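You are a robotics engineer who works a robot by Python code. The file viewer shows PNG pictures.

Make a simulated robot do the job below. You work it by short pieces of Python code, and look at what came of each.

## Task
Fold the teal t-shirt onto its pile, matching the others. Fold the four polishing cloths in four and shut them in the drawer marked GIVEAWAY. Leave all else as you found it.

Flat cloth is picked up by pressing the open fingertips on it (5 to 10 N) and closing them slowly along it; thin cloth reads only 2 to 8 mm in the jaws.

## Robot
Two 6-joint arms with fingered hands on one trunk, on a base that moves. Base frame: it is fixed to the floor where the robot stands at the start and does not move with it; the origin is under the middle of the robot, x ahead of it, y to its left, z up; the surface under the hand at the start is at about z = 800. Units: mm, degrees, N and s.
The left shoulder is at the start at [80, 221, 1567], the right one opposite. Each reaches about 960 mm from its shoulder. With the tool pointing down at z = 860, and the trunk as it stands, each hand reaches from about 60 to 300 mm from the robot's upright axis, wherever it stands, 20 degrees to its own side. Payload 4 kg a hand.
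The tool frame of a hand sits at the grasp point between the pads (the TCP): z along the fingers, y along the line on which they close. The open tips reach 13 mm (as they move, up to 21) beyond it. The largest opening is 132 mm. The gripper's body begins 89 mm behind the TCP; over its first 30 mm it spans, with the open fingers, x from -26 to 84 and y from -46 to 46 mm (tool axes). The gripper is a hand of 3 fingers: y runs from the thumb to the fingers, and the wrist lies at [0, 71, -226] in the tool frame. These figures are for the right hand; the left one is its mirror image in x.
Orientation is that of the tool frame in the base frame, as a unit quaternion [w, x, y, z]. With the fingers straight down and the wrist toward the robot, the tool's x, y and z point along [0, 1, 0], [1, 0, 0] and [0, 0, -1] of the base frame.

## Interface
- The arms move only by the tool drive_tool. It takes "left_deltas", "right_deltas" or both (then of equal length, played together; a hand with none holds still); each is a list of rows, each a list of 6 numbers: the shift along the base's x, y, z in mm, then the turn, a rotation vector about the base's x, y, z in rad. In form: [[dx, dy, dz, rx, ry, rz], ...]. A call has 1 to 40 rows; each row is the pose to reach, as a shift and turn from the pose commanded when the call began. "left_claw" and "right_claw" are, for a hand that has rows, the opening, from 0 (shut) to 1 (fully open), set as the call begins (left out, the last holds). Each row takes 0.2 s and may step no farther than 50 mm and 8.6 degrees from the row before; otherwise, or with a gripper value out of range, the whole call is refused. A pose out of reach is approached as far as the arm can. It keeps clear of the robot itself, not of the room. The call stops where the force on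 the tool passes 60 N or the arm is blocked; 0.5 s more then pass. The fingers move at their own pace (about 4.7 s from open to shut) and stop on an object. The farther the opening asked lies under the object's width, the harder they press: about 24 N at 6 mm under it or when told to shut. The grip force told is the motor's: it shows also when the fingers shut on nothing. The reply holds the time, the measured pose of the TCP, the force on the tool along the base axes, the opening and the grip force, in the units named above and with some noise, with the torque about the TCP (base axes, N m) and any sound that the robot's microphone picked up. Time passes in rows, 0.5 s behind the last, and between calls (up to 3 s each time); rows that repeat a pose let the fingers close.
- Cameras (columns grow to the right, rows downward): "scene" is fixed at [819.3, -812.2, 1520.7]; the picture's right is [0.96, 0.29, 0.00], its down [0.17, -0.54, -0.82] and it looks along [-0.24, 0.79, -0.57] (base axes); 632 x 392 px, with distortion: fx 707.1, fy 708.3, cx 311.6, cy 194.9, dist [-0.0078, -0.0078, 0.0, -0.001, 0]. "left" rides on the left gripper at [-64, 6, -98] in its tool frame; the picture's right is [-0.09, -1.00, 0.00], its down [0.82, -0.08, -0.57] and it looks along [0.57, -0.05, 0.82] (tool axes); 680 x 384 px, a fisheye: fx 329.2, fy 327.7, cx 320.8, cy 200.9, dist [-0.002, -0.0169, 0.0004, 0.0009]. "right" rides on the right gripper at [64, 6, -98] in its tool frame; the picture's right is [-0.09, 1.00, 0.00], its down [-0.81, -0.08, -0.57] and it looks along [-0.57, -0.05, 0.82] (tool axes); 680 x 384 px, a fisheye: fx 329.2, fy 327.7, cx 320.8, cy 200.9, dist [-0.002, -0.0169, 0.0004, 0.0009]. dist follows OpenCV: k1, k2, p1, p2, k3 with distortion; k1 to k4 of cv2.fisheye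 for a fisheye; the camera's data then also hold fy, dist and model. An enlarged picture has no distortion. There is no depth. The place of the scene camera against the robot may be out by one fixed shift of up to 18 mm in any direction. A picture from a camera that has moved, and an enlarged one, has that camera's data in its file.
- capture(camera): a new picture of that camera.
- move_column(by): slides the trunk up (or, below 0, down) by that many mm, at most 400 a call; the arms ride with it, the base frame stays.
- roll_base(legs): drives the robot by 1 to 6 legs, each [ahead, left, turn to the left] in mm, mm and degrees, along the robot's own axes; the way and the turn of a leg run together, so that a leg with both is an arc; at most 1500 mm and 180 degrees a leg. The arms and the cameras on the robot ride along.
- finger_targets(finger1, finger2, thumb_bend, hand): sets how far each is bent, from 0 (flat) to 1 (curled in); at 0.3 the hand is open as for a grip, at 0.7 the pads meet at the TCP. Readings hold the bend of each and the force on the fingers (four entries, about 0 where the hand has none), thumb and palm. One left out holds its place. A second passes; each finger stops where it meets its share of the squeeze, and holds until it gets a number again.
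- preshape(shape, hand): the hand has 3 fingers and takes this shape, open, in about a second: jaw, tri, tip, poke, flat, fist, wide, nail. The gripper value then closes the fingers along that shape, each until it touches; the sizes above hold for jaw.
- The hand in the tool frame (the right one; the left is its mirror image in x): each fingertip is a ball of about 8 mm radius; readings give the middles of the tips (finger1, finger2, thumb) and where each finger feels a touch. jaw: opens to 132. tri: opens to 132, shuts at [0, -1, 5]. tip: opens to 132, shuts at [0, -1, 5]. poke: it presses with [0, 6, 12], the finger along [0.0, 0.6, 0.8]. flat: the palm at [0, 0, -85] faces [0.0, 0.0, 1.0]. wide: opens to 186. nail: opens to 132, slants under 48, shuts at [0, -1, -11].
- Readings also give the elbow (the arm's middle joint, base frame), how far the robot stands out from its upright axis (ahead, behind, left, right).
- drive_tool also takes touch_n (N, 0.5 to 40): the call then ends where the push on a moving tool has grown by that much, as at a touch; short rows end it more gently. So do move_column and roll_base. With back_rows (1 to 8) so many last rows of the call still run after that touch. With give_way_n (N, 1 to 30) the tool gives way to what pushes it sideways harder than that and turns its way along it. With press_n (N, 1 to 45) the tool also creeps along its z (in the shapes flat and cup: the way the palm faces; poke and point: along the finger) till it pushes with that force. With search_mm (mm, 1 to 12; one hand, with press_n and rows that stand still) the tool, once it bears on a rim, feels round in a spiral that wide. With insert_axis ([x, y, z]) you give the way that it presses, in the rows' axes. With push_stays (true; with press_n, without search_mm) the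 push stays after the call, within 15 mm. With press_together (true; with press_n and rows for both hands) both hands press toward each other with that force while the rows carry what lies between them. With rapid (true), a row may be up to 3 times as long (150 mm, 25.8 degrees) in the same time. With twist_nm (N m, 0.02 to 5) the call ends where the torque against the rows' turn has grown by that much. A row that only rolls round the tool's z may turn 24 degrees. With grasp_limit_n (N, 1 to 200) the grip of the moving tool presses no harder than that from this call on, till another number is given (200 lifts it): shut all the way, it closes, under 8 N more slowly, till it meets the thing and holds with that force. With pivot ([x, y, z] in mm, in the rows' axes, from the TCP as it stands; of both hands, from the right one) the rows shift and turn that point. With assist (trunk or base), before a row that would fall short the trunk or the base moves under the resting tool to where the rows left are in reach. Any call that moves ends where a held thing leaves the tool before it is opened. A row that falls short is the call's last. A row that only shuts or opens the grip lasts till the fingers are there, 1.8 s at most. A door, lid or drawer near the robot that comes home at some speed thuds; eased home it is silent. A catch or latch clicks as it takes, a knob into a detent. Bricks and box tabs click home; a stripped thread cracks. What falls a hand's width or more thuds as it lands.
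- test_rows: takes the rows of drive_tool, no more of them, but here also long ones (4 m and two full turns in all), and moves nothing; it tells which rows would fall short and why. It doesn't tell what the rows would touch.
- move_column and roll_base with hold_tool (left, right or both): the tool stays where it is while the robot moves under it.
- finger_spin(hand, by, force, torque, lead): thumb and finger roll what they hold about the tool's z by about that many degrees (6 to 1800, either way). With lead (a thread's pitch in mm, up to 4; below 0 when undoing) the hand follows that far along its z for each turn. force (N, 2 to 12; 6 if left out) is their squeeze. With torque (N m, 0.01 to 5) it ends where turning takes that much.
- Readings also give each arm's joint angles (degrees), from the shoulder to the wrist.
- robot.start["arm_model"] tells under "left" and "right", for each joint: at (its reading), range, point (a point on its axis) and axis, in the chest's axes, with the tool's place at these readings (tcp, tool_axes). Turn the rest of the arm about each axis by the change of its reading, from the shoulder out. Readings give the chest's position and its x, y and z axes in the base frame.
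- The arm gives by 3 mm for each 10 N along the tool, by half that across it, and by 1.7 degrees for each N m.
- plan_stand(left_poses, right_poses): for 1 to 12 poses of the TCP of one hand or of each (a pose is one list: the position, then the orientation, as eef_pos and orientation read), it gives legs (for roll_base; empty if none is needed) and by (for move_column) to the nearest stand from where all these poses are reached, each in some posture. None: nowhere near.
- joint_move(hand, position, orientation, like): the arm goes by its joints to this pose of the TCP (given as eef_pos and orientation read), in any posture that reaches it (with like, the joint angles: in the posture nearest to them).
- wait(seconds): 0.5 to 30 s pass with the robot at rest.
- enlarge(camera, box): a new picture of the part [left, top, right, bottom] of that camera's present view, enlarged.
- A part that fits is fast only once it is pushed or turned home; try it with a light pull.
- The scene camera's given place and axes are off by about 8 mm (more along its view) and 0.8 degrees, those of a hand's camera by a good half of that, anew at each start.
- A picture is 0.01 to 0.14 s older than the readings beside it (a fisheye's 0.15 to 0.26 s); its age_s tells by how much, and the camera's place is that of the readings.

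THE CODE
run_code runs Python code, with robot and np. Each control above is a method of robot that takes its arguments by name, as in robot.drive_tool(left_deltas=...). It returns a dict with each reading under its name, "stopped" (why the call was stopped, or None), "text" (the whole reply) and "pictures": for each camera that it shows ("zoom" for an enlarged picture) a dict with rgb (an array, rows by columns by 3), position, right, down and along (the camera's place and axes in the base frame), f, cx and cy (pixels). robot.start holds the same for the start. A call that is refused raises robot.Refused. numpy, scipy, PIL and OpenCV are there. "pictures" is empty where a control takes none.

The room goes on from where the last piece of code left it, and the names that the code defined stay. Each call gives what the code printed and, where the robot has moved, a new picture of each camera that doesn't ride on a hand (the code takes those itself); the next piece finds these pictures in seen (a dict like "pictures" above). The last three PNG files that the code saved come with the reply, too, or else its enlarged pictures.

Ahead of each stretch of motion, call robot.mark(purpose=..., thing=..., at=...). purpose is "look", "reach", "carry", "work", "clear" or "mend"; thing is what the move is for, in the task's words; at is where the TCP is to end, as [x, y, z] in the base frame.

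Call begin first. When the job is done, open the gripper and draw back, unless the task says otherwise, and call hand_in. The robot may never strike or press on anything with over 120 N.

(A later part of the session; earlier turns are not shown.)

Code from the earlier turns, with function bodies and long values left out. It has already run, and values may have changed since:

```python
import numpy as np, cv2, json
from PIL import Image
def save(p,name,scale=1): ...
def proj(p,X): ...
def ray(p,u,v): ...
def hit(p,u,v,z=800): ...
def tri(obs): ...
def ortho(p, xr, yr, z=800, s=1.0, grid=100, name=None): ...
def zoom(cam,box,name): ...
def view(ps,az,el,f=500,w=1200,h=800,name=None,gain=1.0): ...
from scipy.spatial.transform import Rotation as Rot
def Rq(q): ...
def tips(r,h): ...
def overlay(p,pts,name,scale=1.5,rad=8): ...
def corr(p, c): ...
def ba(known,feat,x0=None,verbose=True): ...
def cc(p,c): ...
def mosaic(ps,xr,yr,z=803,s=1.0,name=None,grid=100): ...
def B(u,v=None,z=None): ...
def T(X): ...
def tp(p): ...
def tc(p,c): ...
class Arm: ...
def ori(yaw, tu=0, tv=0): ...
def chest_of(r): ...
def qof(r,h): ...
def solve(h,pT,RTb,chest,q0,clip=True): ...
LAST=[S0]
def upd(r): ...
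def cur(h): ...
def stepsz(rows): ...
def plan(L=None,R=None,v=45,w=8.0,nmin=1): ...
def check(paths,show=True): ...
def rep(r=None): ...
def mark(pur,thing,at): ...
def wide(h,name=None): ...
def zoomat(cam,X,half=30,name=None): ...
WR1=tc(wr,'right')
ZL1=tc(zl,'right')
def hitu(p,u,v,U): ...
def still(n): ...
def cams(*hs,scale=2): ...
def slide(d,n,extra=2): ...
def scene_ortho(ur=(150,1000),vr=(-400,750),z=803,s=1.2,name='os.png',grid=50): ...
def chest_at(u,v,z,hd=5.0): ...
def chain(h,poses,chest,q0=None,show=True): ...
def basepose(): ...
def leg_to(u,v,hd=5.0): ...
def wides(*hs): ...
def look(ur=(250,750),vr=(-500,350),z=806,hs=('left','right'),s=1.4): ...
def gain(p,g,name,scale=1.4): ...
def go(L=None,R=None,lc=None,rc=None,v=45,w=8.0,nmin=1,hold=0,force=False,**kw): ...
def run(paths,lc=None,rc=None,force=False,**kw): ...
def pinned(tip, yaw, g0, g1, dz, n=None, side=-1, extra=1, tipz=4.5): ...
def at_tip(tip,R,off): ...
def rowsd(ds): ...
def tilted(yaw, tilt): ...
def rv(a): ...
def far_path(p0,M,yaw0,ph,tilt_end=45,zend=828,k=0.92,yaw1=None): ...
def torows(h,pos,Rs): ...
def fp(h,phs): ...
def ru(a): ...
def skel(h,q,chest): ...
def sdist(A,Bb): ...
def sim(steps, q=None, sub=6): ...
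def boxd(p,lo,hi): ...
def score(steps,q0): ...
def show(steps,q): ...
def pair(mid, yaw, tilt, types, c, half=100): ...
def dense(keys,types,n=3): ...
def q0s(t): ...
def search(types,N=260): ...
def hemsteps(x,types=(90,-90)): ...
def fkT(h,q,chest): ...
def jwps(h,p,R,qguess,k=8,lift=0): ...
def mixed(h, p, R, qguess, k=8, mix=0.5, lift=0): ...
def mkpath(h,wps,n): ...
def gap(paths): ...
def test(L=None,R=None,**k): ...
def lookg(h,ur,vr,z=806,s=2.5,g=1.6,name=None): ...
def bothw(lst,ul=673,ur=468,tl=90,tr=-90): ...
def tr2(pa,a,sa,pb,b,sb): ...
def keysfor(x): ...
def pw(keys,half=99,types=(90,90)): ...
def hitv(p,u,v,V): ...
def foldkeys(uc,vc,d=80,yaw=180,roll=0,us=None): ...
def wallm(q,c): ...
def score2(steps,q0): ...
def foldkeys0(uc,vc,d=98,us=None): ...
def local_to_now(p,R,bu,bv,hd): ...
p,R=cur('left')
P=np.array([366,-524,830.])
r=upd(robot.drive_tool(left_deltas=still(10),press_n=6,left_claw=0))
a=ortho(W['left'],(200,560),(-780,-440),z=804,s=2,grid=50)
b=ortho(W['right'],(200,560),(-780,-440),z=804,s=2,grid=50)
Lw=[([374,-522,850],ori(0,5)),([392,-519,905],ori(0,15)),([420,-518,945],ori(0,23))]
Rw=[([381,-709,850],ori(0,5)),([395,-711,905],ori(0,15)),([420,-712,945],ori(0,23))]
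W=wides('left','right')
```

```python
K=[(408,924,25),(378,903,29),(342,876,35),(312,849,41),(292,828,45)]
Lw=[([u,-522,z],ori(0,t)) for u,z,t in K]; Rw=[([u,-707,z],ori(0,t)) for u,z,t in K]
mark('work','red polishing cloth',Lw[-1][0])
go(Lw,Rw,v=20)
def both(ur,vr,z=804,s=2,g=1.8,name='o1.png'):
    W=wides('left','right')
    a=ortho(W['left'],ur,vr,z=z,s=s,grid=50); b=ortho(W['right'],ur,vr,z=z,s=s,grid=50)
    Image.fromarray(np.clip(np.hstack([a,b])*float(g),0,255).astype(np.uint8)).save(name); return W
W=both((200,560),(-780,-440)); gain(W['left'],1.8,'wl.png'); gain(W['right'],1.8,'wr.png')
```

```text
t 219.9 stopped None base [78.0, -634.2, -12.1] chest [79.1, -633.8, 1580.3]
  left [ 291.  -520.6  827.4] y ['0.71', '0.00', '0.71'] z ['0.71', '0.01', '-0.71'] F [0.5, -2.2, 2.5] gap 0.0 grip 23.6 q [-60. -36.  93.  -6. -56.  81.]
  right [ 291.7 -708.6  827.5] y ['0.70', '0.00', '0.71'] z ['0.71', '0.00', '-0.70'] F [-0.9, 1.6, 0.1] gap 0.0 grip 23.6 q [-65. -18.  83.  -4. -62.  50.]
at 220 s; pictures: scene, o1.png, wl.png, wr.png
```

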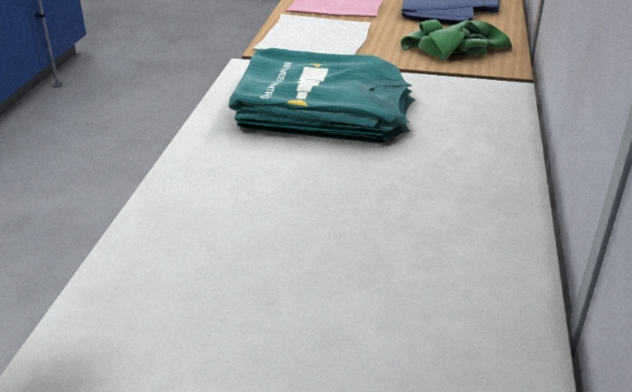

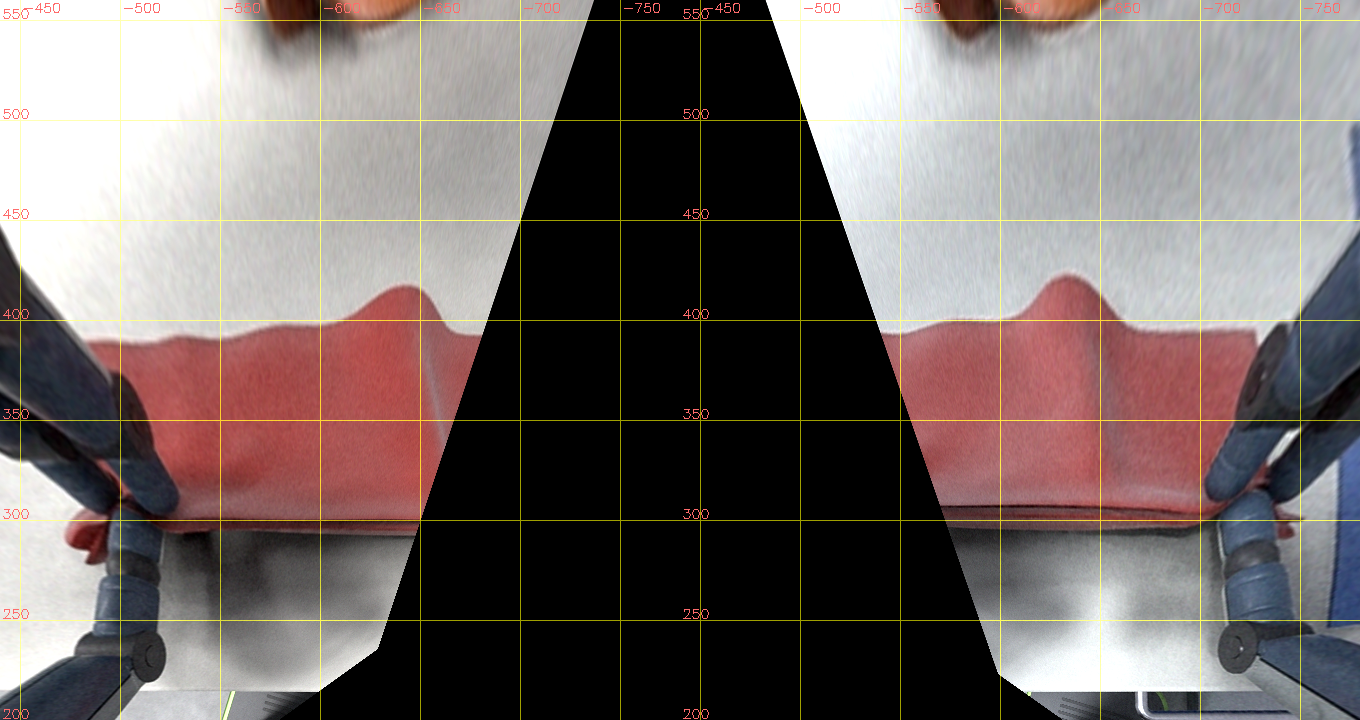

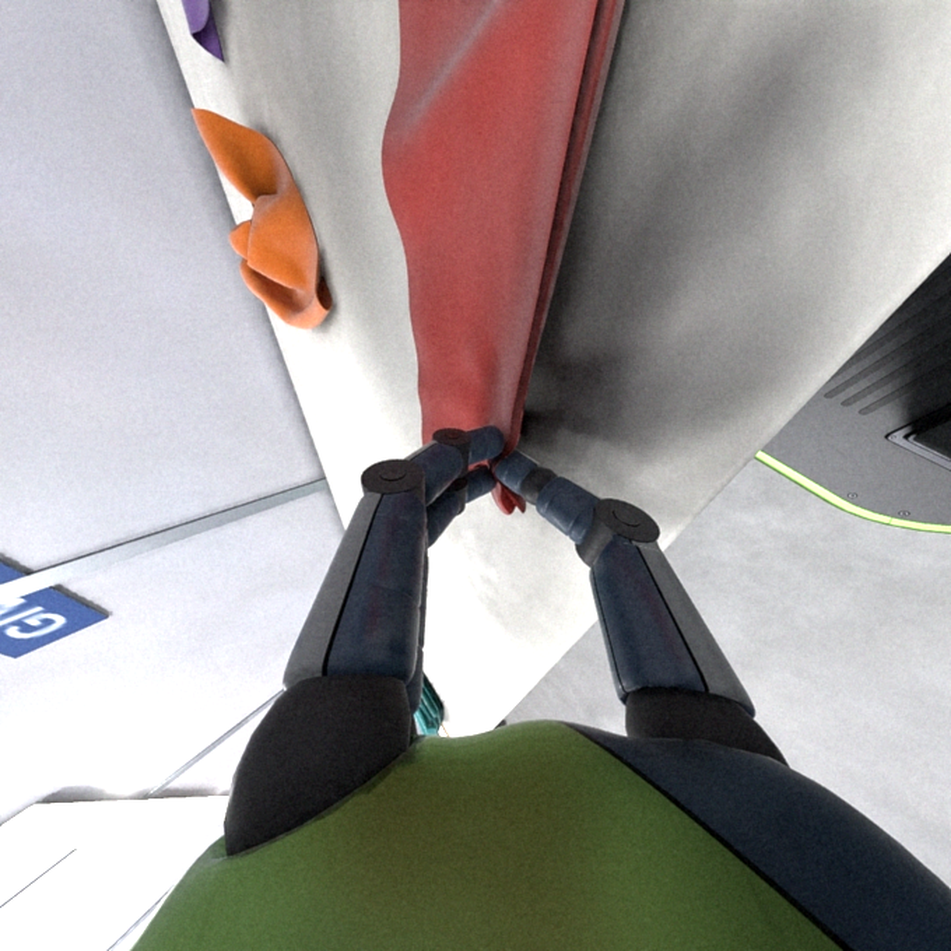

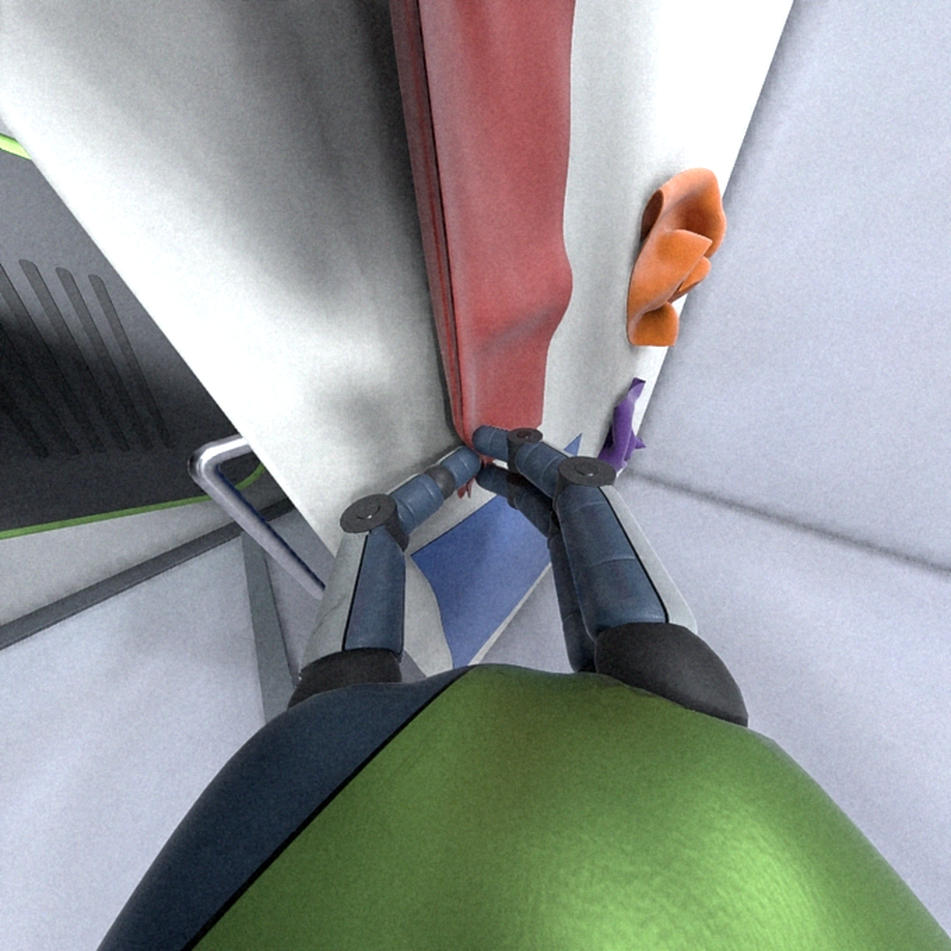

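```python
WH1=W['right']
mark('clear','red polishing cloth',[262,-520,850])
Lw=[([290,-521,829],ori(0,43),2),([284,-521,830],ori(0,38),2),([272,-521,836],ori(0,32),1.5),([262,-520,860],ori(0,28),1.5)]
Rw=[(np.array(p)+[0,-187,0],R,t) for p,R,t in Lw]
go(Lw,Rw,lc=0.22,rc=0.22,nmin=8)
W=both((200,560),(-780,-440)); gain(W['left'],1.8,'wl.png'); gain(W['right'],1.8,'wr.png')
```

```text
Traceback (most recent call last):
  File "code106", line 5, in <module>
    go(Lw,Rw,lc=0.22,rc=0.22,nmin=8)
    ~~^^^^^^^^^^^^^^^^^^^^^^^^^^^^^^
  File "code34", line 3, in go
    rows,paths=plan(L,R,v,w,nmin)
               ~~~~^^^^^^^^^^^^^^
  File "code15", line 32, in plan
    paths={h:mkpath(h,W[h],n) for h in W if W[h]}
             ~~~~~~^^^^^^^^^^
  File "code60", line 13, in mkpath
    return PchipInterpolator(t,Ps)(s),Slerp(t,RR)(s).as_matrix()
           ~~~~~~~~~~~~~~~~~^^^^^^
ValueError: `x` must be strictly increasing sequence.
at 220 s; pictures: none, as the robot has not moved
```

```python
Lw=[([290,-521,829],ori(0,43),2),([284,-521,830],ori(0,38),4),([272,-521,836],ori(0,32),5.5),([262,-520,860],ori(0,28),7)]
Rw=[(np.array(p)+[0,-187,0],R,t) for p,R,t in Lw]
go(Lw,Rw,lc=0.22,rc=0.22,nmin=7)
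W=both((200,560),(-780,-440)); gain(W['left'],1.8,'wl.png'); gain(W['right'],1.8,'wr.png')
```

```text
t 222.4 stopped None base [78.0, -634.2, -12.1] chest [78.8, -633.7, 1580.3]
  left [ 262.8 -519.1  859.4] y ['0.88', '-0.01', '0.47'] z ['0.47', '-0.00', '-0.88'] F [-0.5, 0.3, 1.6] gap 29.8 grip 0.0 q [-34. -40. 105.  10. -74.  48.]
  right [ 262.4 -707.3  858.6] y ['0.88', '0.00', '0.47'] z ['0.47', '0.00', '-0.88'] F [-0.7, -0.6, -0.1] gap 30.1 grip 0.1 q [-59. -17.  93.   8. -85.  41.]
at 222 s; pictures: scene, o1.png, wl.png, wr.png
```

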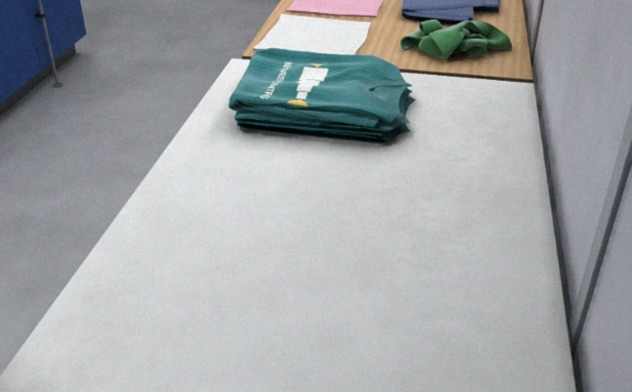

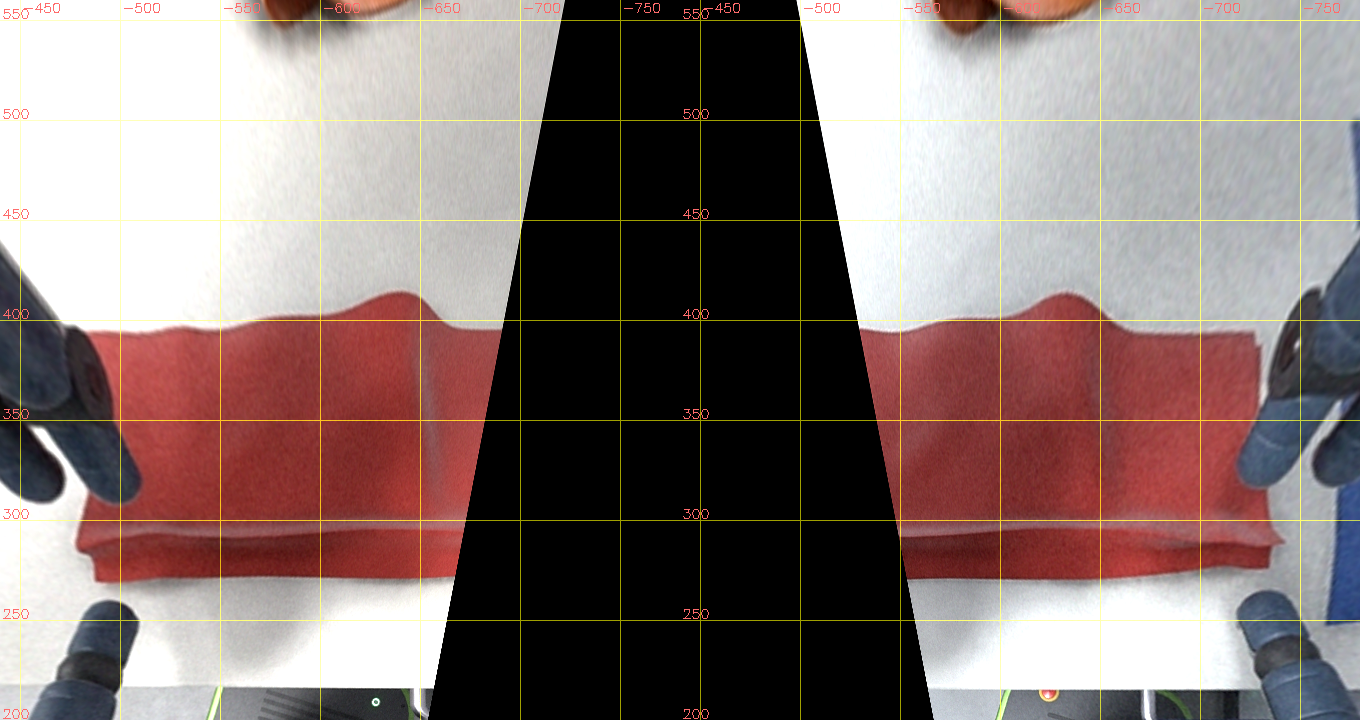

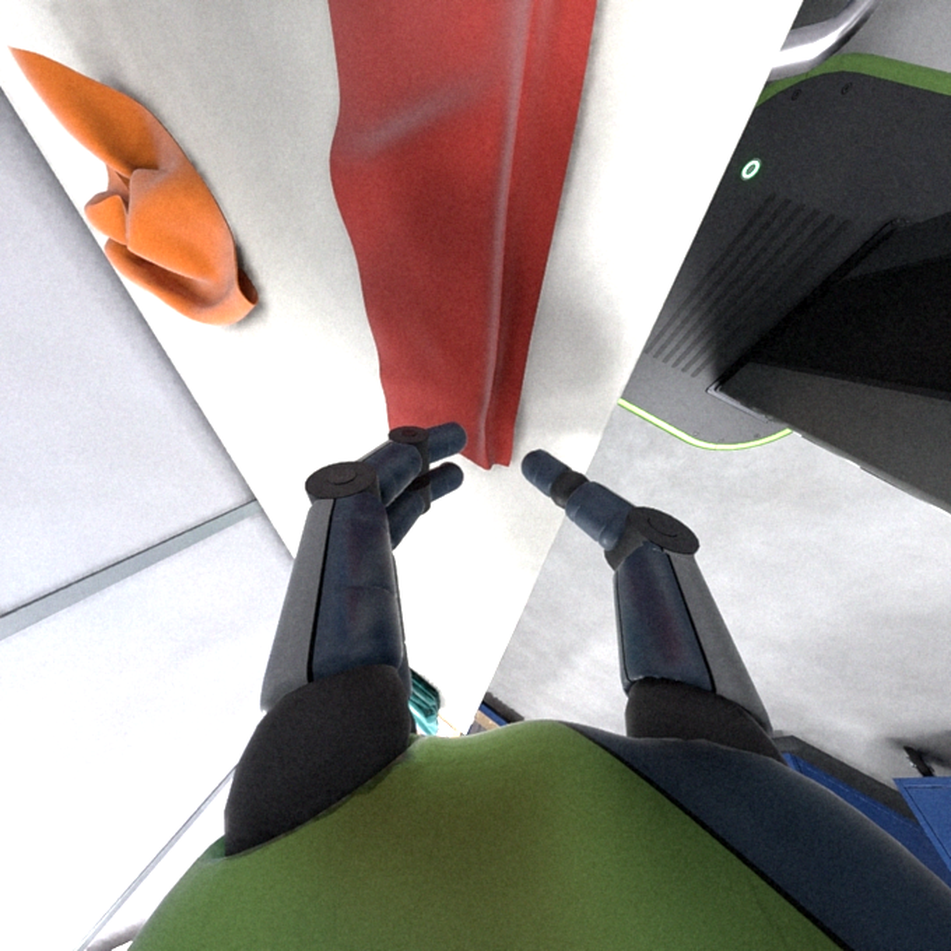

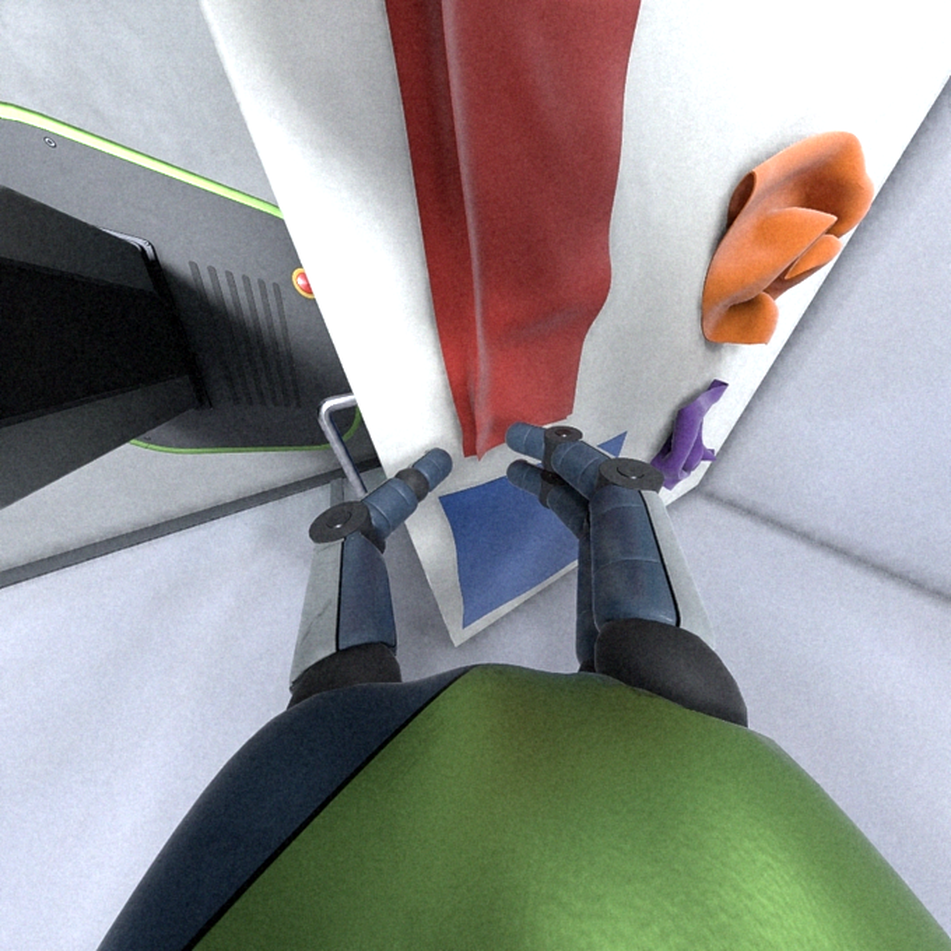

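```python
mark('reach','blue polishing cloth',[374,-803,817])
Lw=[([300,-600,885],ori(0,24)),([352,-740,890],ori(-2,17)),([372,-803,872],ori(-3,11))]
Rw=[([298,-790,885],ori(0,24)),([345,-935,890],ori(-2,17)),([363,-999,872],ori(-3,11))]
test(Lw,Rw)
go(Lw,Rw,lc=0.31,rc=0.31)
print(LAST[0]['right_elbow'],T(LAST[0]['right_elbow']))
W=both((200,560),(-1080,-740))
```

```text
left n 9 max err 0 min margin 17 q min [-39. -37.  67.  10. -98.  48.] max [-34.  10. 106.  23. -77.  55.] end [-39.  10.  67.  23. -96.  52.]
right n 9 max err 0 min margin 8 q min [ -54.  -18.   77.   -8. -107.  -18.] max [  3.   2.  98.   8. -87.  36.] end [   3.    2.   77.   -8. -107.  -18.]
gap 11
every row is in reach
t 224.8 stopped None base [78.0, -634.2, -12.1] chest [80.1, -635.2, 1580.3]
  left [ 371.5 -804.1  872.3] y ['0.98', '-0.05', '0.19'] z ['0.19', '0.01', '-0.98'] F [-0.3, 0.1, 0.4] gap 41.4 grip 0.0 q [-40.  10.  68.  23. -96.  53.]
  right [ 362.6 -999.9  872. ] y ['0.98', '-0.05', '0.19'] z ['0.19', '-0.01', '-0.98'] F [-0.6, -0.2, 0.0] gap 41.5 grip 0.1 q [   3.    1.   78.   -8. -108.  -17.]
[156.0, -879.0, 1207.0] [  78.8 -889.3 1207. ]
at 225 s; pictures: scene, o1.png
```

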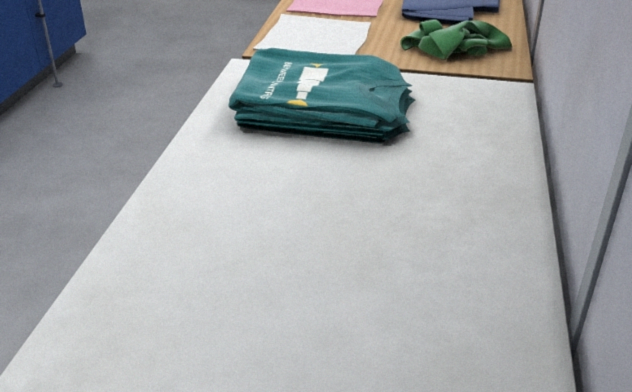

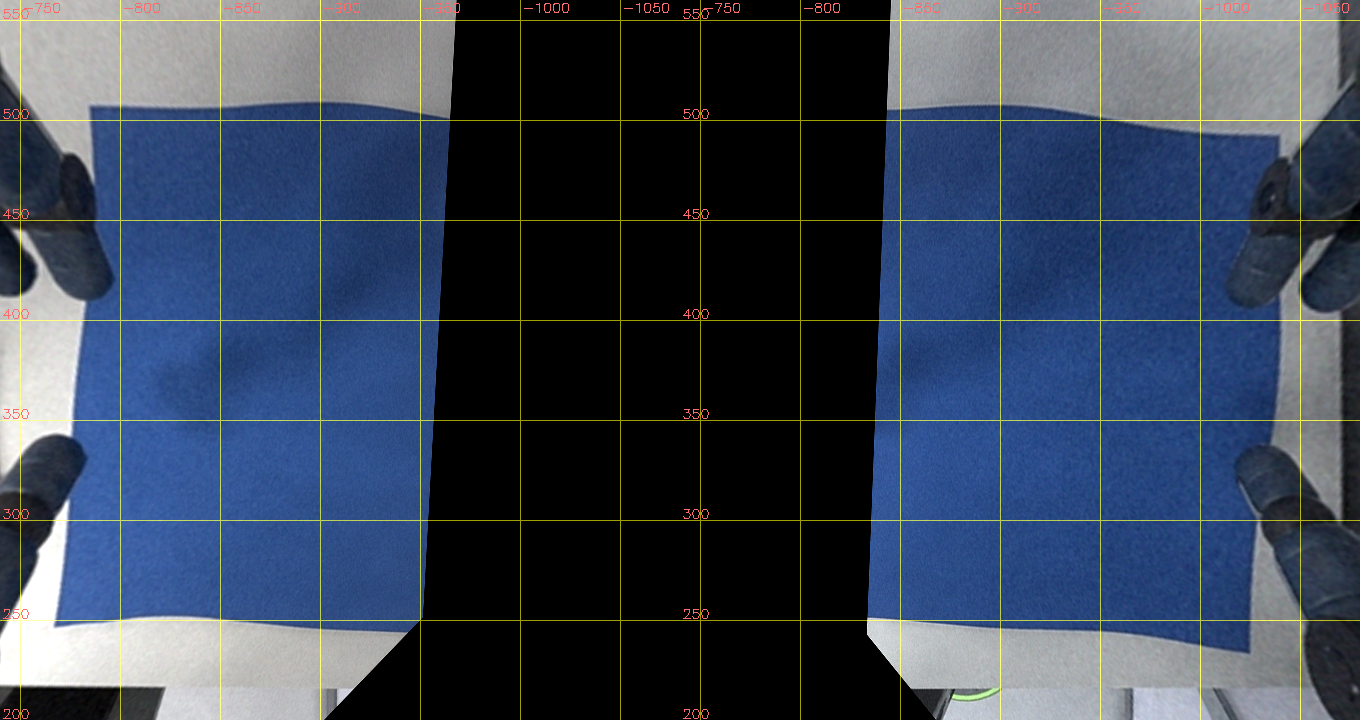

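```python
def pinch(hs,F=6,n=8):
    for k in range(3):
        r=upd(robot.drive_tool(**{h+'_deltas':still(4 if k==0 else 3) for h in hs},press_n=F))
        f=[r[h+'_ft_force'][2] for h in hs]; print('press',f,[round(cur(h)[0][2],1) for h in hs])
        if min(f)>F-2.2: break
    r=upd(robot.drive_tool(**{h+'_deltas':still(n) for h in hs},**{h+'_claw':0 for h in hs},press_n=F)); rep(r)
    for h in hs: print(h,r[h+'_fingertips'])
    return r
PL=np.array([380,-811,816.]); PR=np.array([366.5,-1007,816.])
go([(PL+[0,0,22],ori(-4,2)),(PL,ori(-4,0))],[(PR+[0,0,22],ori(-4,2)),(PR,ori(-4,0))],v=22)
mark('work','blue polishing cloth',PL-[0,0,1])
pinch(['left','right'])
W=both((200,560),(-1080,-740))
```

```text
t 226.6 stopped None base [78.0, -634.2, -12.1] chest [81.7, -636.1, 1580.3]
  left [ 380.9 -812.3  815.2] y ['1.00', '-0.07', '-0.00'] z ['-0.00', '-0.00', '-1.00'] F [0.3, 0.4, 2.9] gap 41.9 grip 0.0 q [-35.  25.  32.  29. -87.  38.]
  right [  367.1 -1006.9   815.6] y ['1.00', '-0.07', '-0.00'] z ['-0.00', '0.00', '-1.00'] F [-0.2, -0.6, 0.2] gap 41.5 grip 0.1 q [   2.   15.   48.  -10. -102.  -14.]
press [7.4, 6.4] [np.float64(815.6), np.float64(815.0)]
t 232.1 stopped None base [78.0, -634.2, -12.1] chest [80.7, -635.5, 1580.3]
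  left [ 381.  -813.1  815.4] y ['1.00', '-0.07', '-0.00'] z ['-0.00', '-0.01', '-1.00'] F [0.9, -0.4, 5.4] gap 0.0 grip 24.0 q [-35.  26.  32.  29. -87.  38.]
  right [  367.9 -1006.1   815.5] y ['1.00', '-0.07', '-0.00'] z ['-0.00', '0.00', '-1.00'] F [-0.9, 0.1, 5.6] gap 0.0 grip 24.0 q [   2.   16.   48.  -10. -102.  -14.]
left [[-11.4, 6.9, 5.7], [11.5, 5.3, 6.0], [1.0, -8.8, 3.5]]
right [[12.2, 4.6, 5.0], [-11.8, 6.6, 4.5], [-0.4, -9.8, 3.8]]
at 232 s; pictures: scene, o1.png
```

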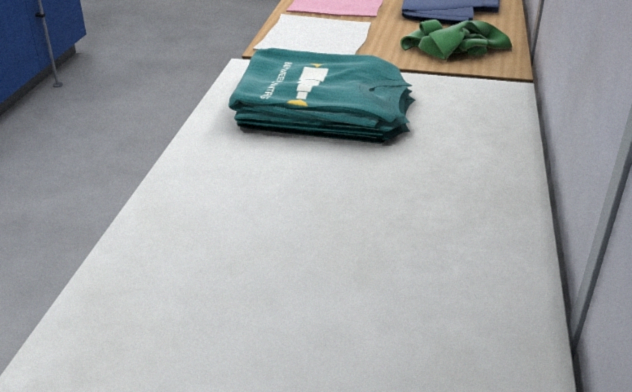

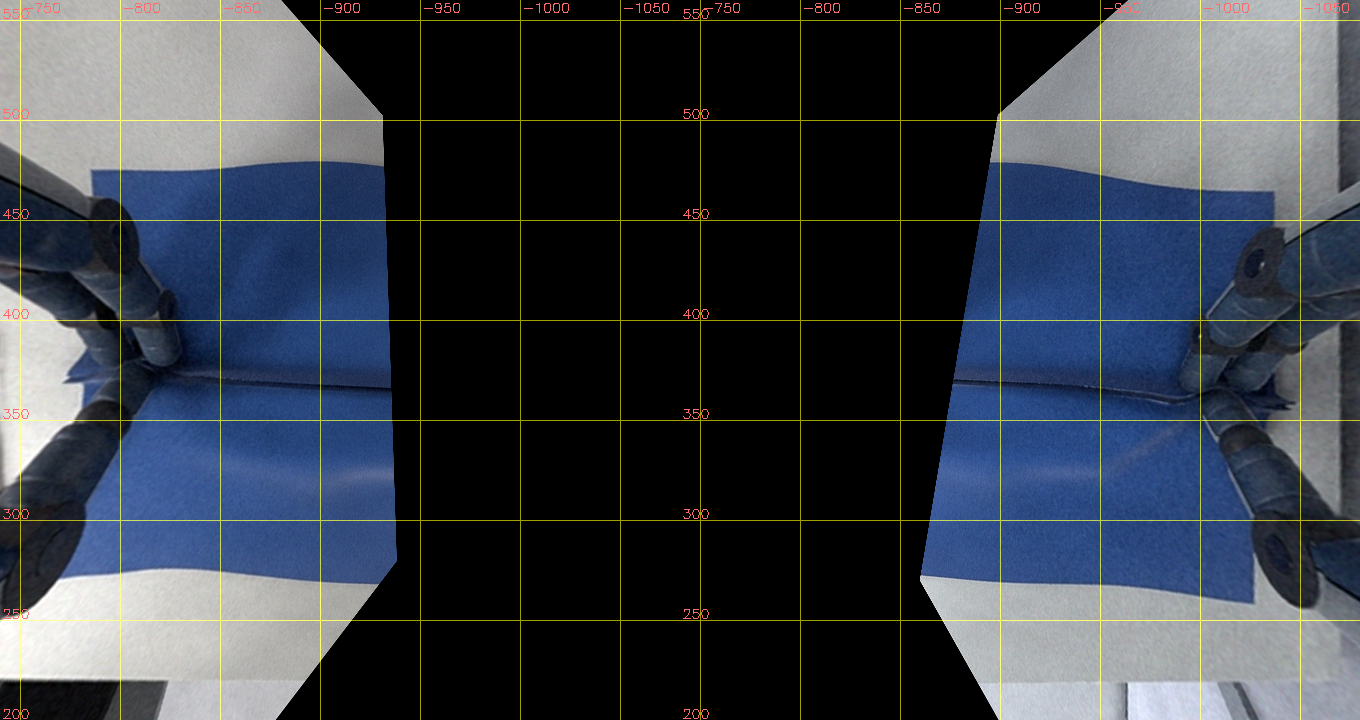

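```python
def wallcheck(paths):
    c=chest_of(LAST[0]); q=qof(LAST[0],'right'); m=[]
    for p,R in zip(*paths['right']):
        q,e=solve('right',p,R,c,q); m.append(wallm(q,c))
    return round(min(m))
def halfpath(u0,vc,us,yaw0=0,yaw1=0,dv=0,sp=None):
    pl,_=cur('left'); pr,_=cur('right'); mid=(pl+pr)/2; sp=sp or np.linalg.norm(pl-pr)-1
    K=[(mid[0]+6,850,5,0.1),(mid[0]+22,905,15,0.45),(us+128,940,23,0.9),(us+114,923,25,1),(us+86,903,29,1),(us+50,876,35,1),(us+20,849,41,1),(us,828,45,1)]
    L=[];R=[]
    for u,z,t,f in K:
        y=yaw0+(yaw1-yaw0)*f; Z=Rot.from_rotvec([0,0,np.radians(y)]).as_matrix(); m=np.array([u,mid[1]+(vc-mid[1])*f,z])
        L.append((m+Z@[0,sp/2,0],Z@ori(0,t))); R.append((m-Z@[0,sp/2,0],Z@ori(0,t)))
    return L,R
Lw,Rw=halfpath(373,-895,292,-4,0)
rows,paths=plan(Lw,Rw,v=24); print(wallcheck(paths)); test(Lw,Rw,v=24)
```

```text
44
left n 17 max err 0 min margin 15 q min [ -70.   -0.   36.   -5. -100.   40.] max [-35.  24.  84.  28. -67.  89.] end [-70.   2.  65.  -5. -67.  89.]
right n 17 max err 0 min margin 6 q min [   1.  -22.   51.   -9. -109.  -40.] max [ 21.  15.  93.   3. -61. -14.] end [ 21. -22.  86.   3. -61. -40.]
gap 14
every row is in reach
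at 232 s; pictures: scene
```

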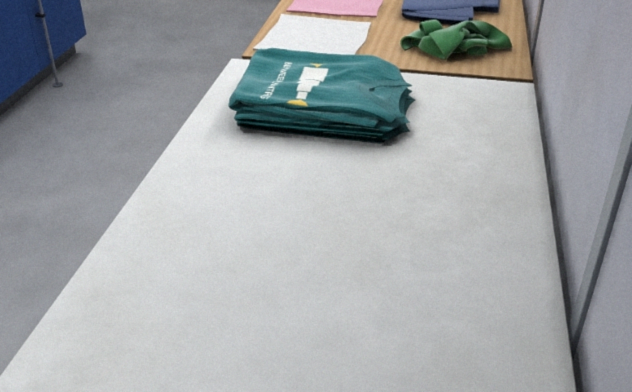

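```python
def release2():
    pl,_=cur('left'); pr,_=cur('right')
    K=[([-1.5,0,1.5],43,2),([-7.5,0,2.5],38,4),([-19.5,0,8.5],32,5.5),([-29.5,0,32],28,7)]
    return go([(pl+d,ori(0,t),s) for d,t,s in K],[(pr+d,ori(0,t),s) for d,t,s in K],lc=0.22,rc=0.22,nmin=7)
mark('work','blue polishing cloth',Lw[-1][0])
go(Lw,Rw,v=19)
WH2=wides('left','right')
mark('clear','blue polishing cloth',cur('left')[0]+[-30,0,32])
release2()
W=both((200,560),(-1080,-740)); gain(W['left'],1.8,'wl.png'); gain(W['right'],1.8,'wr.png')
```

```text
t 237.1 stopped None base [78.0, -634.2, -12.1] chest [79.3, -635.4, 1580.3]
  left [ 291.3 -797.4  826.4] y ['0.71', '0.00', '0.71'] z ['0.71', '0.00', '-0.71'] F [0.4, -1.7, 2.9] gap 0.0 grip 24.2 q [-70.   1.  65.  -6. -66.  90.]
  right [ 290.9 -991.2  826.7] y ['0.71', '0.00', '0.71'] z ['0.71', '0.01', '-0.71'] F [-1.0, 1.4, 0.2] gap 0.0 grip 23.9 q [ 22. -22.  86.   4. -61. -41.]
t 239.1 stopped None base [78.0, -634.2, -12.1] chest [79.4, -635.3, 1580.3]
  left [ 262.2 -796.7  857.8] y ['0.88', '0.00', '0.47'] z ['0.47', '-0.00', '-0.88'] F [-0.3, 0.1, 0.9] gap 30.1 grip 0.0 q [-64.  -2.  79.  12. -79.  79.]
  right [ 261.6 -991.4  858.3] y ['0.88', '-0.00', '0.47'] z ['0.47', '-0.00', '-0.88'] F [-1.0, -0.3, 0.3] gap 30.3 grip 0.0 q [ 16. -22.  96.  -6. -85. -31.]
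at 239 s; pictures: scene, o1.png, wl.png, wr.png
```

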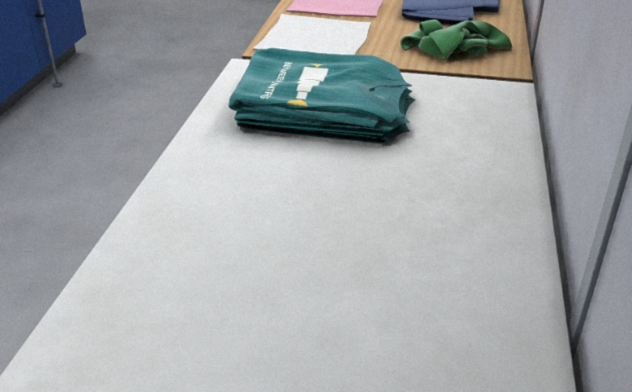

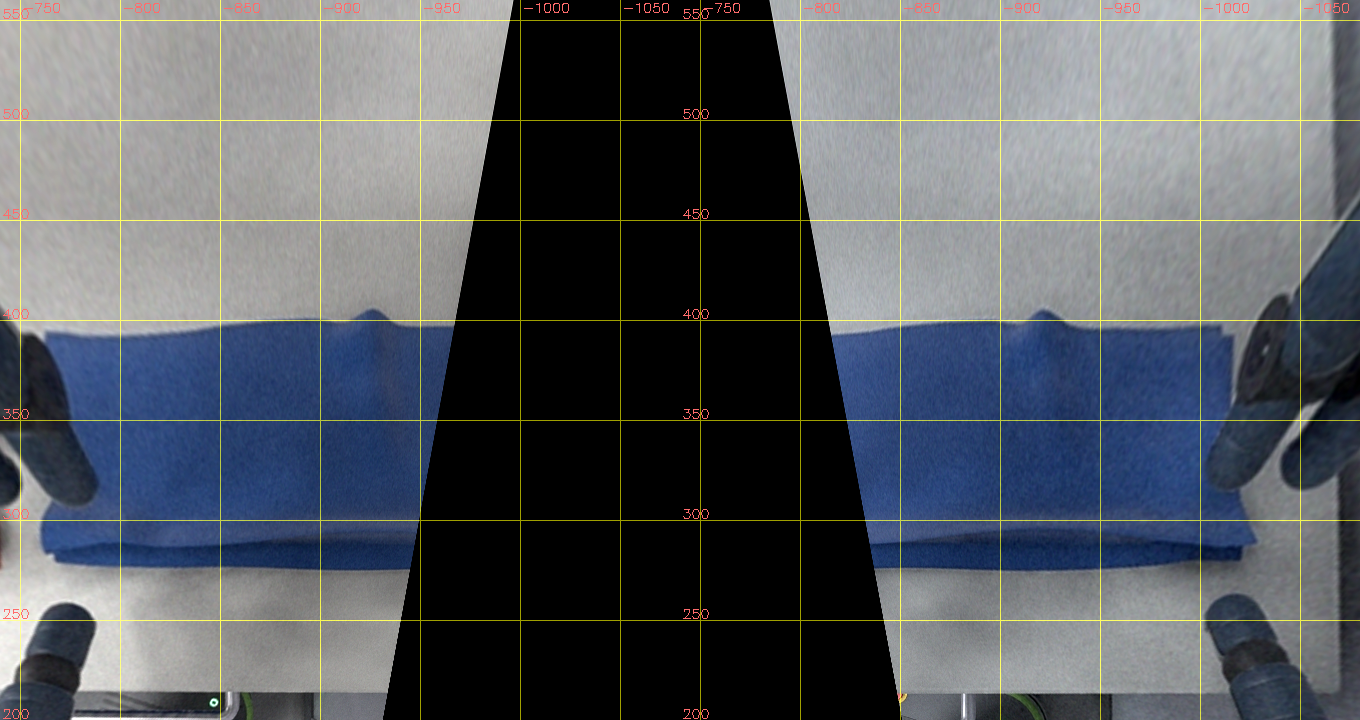

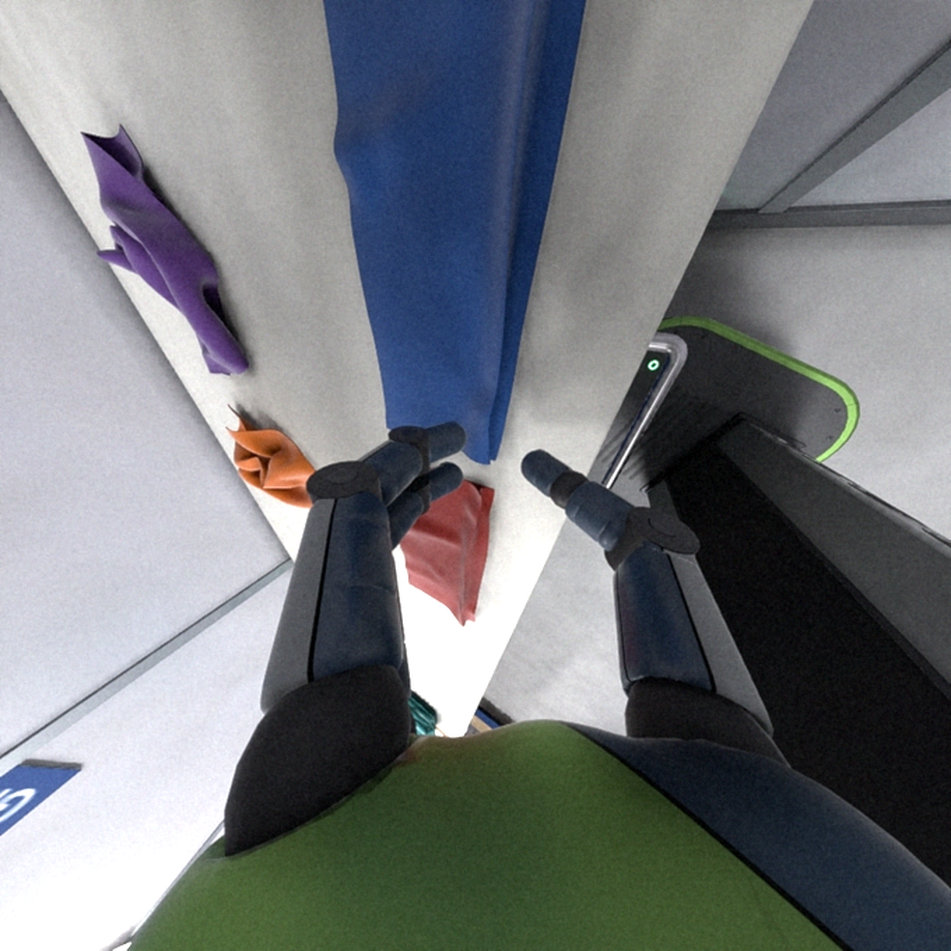

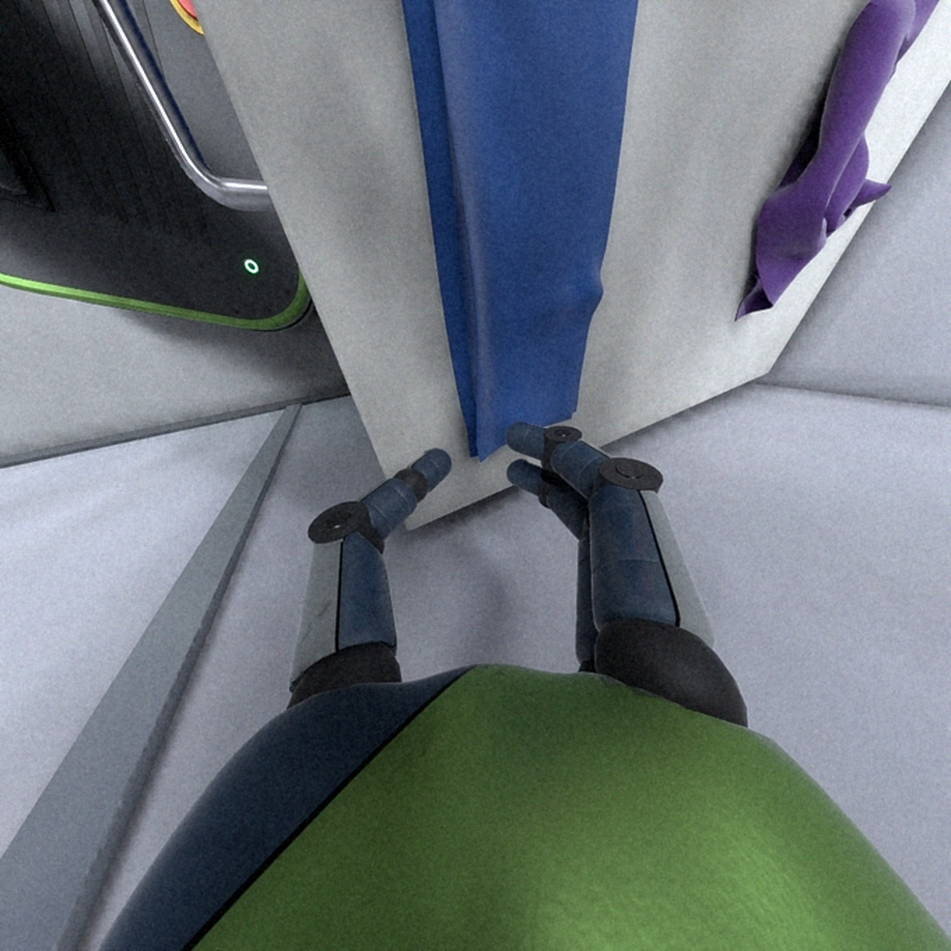

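```python
Wb=W
c1=tr2(W['left'],(679,343),1.4,W['right'],(212,188),1.4)
c2=tr2(WH1,(201,463),1.4,WR1,(291,511),1.5)
c3=tr2(W['right'],(212,188),1.4,WR1,(186,520),1.5)
print('front/post', hit(WR1,298/1.5,531/1.5,c2[2]), hit(WR1,193/1.5,541/1.5,c1[2]))
gain(WH2['left'],1.6,'wl.png'); gain(WH2['right'],1.6,'wr.png'); save(ZL1,'zl1.png',1.5)
```

```text
[ 186.3 -856.8  718.5] [1.1 1.1]
[ 187.2 -696.6  709.1] [3.6 3.6]
[ 185.4 -853.4  708.9] [1.6 1.6]
front/post [ 219.8 -694.8  709.1] [ 216.3 -843.3  718.5]
at 239 s; pictures: wl.png, wr.png, zl1.png
```

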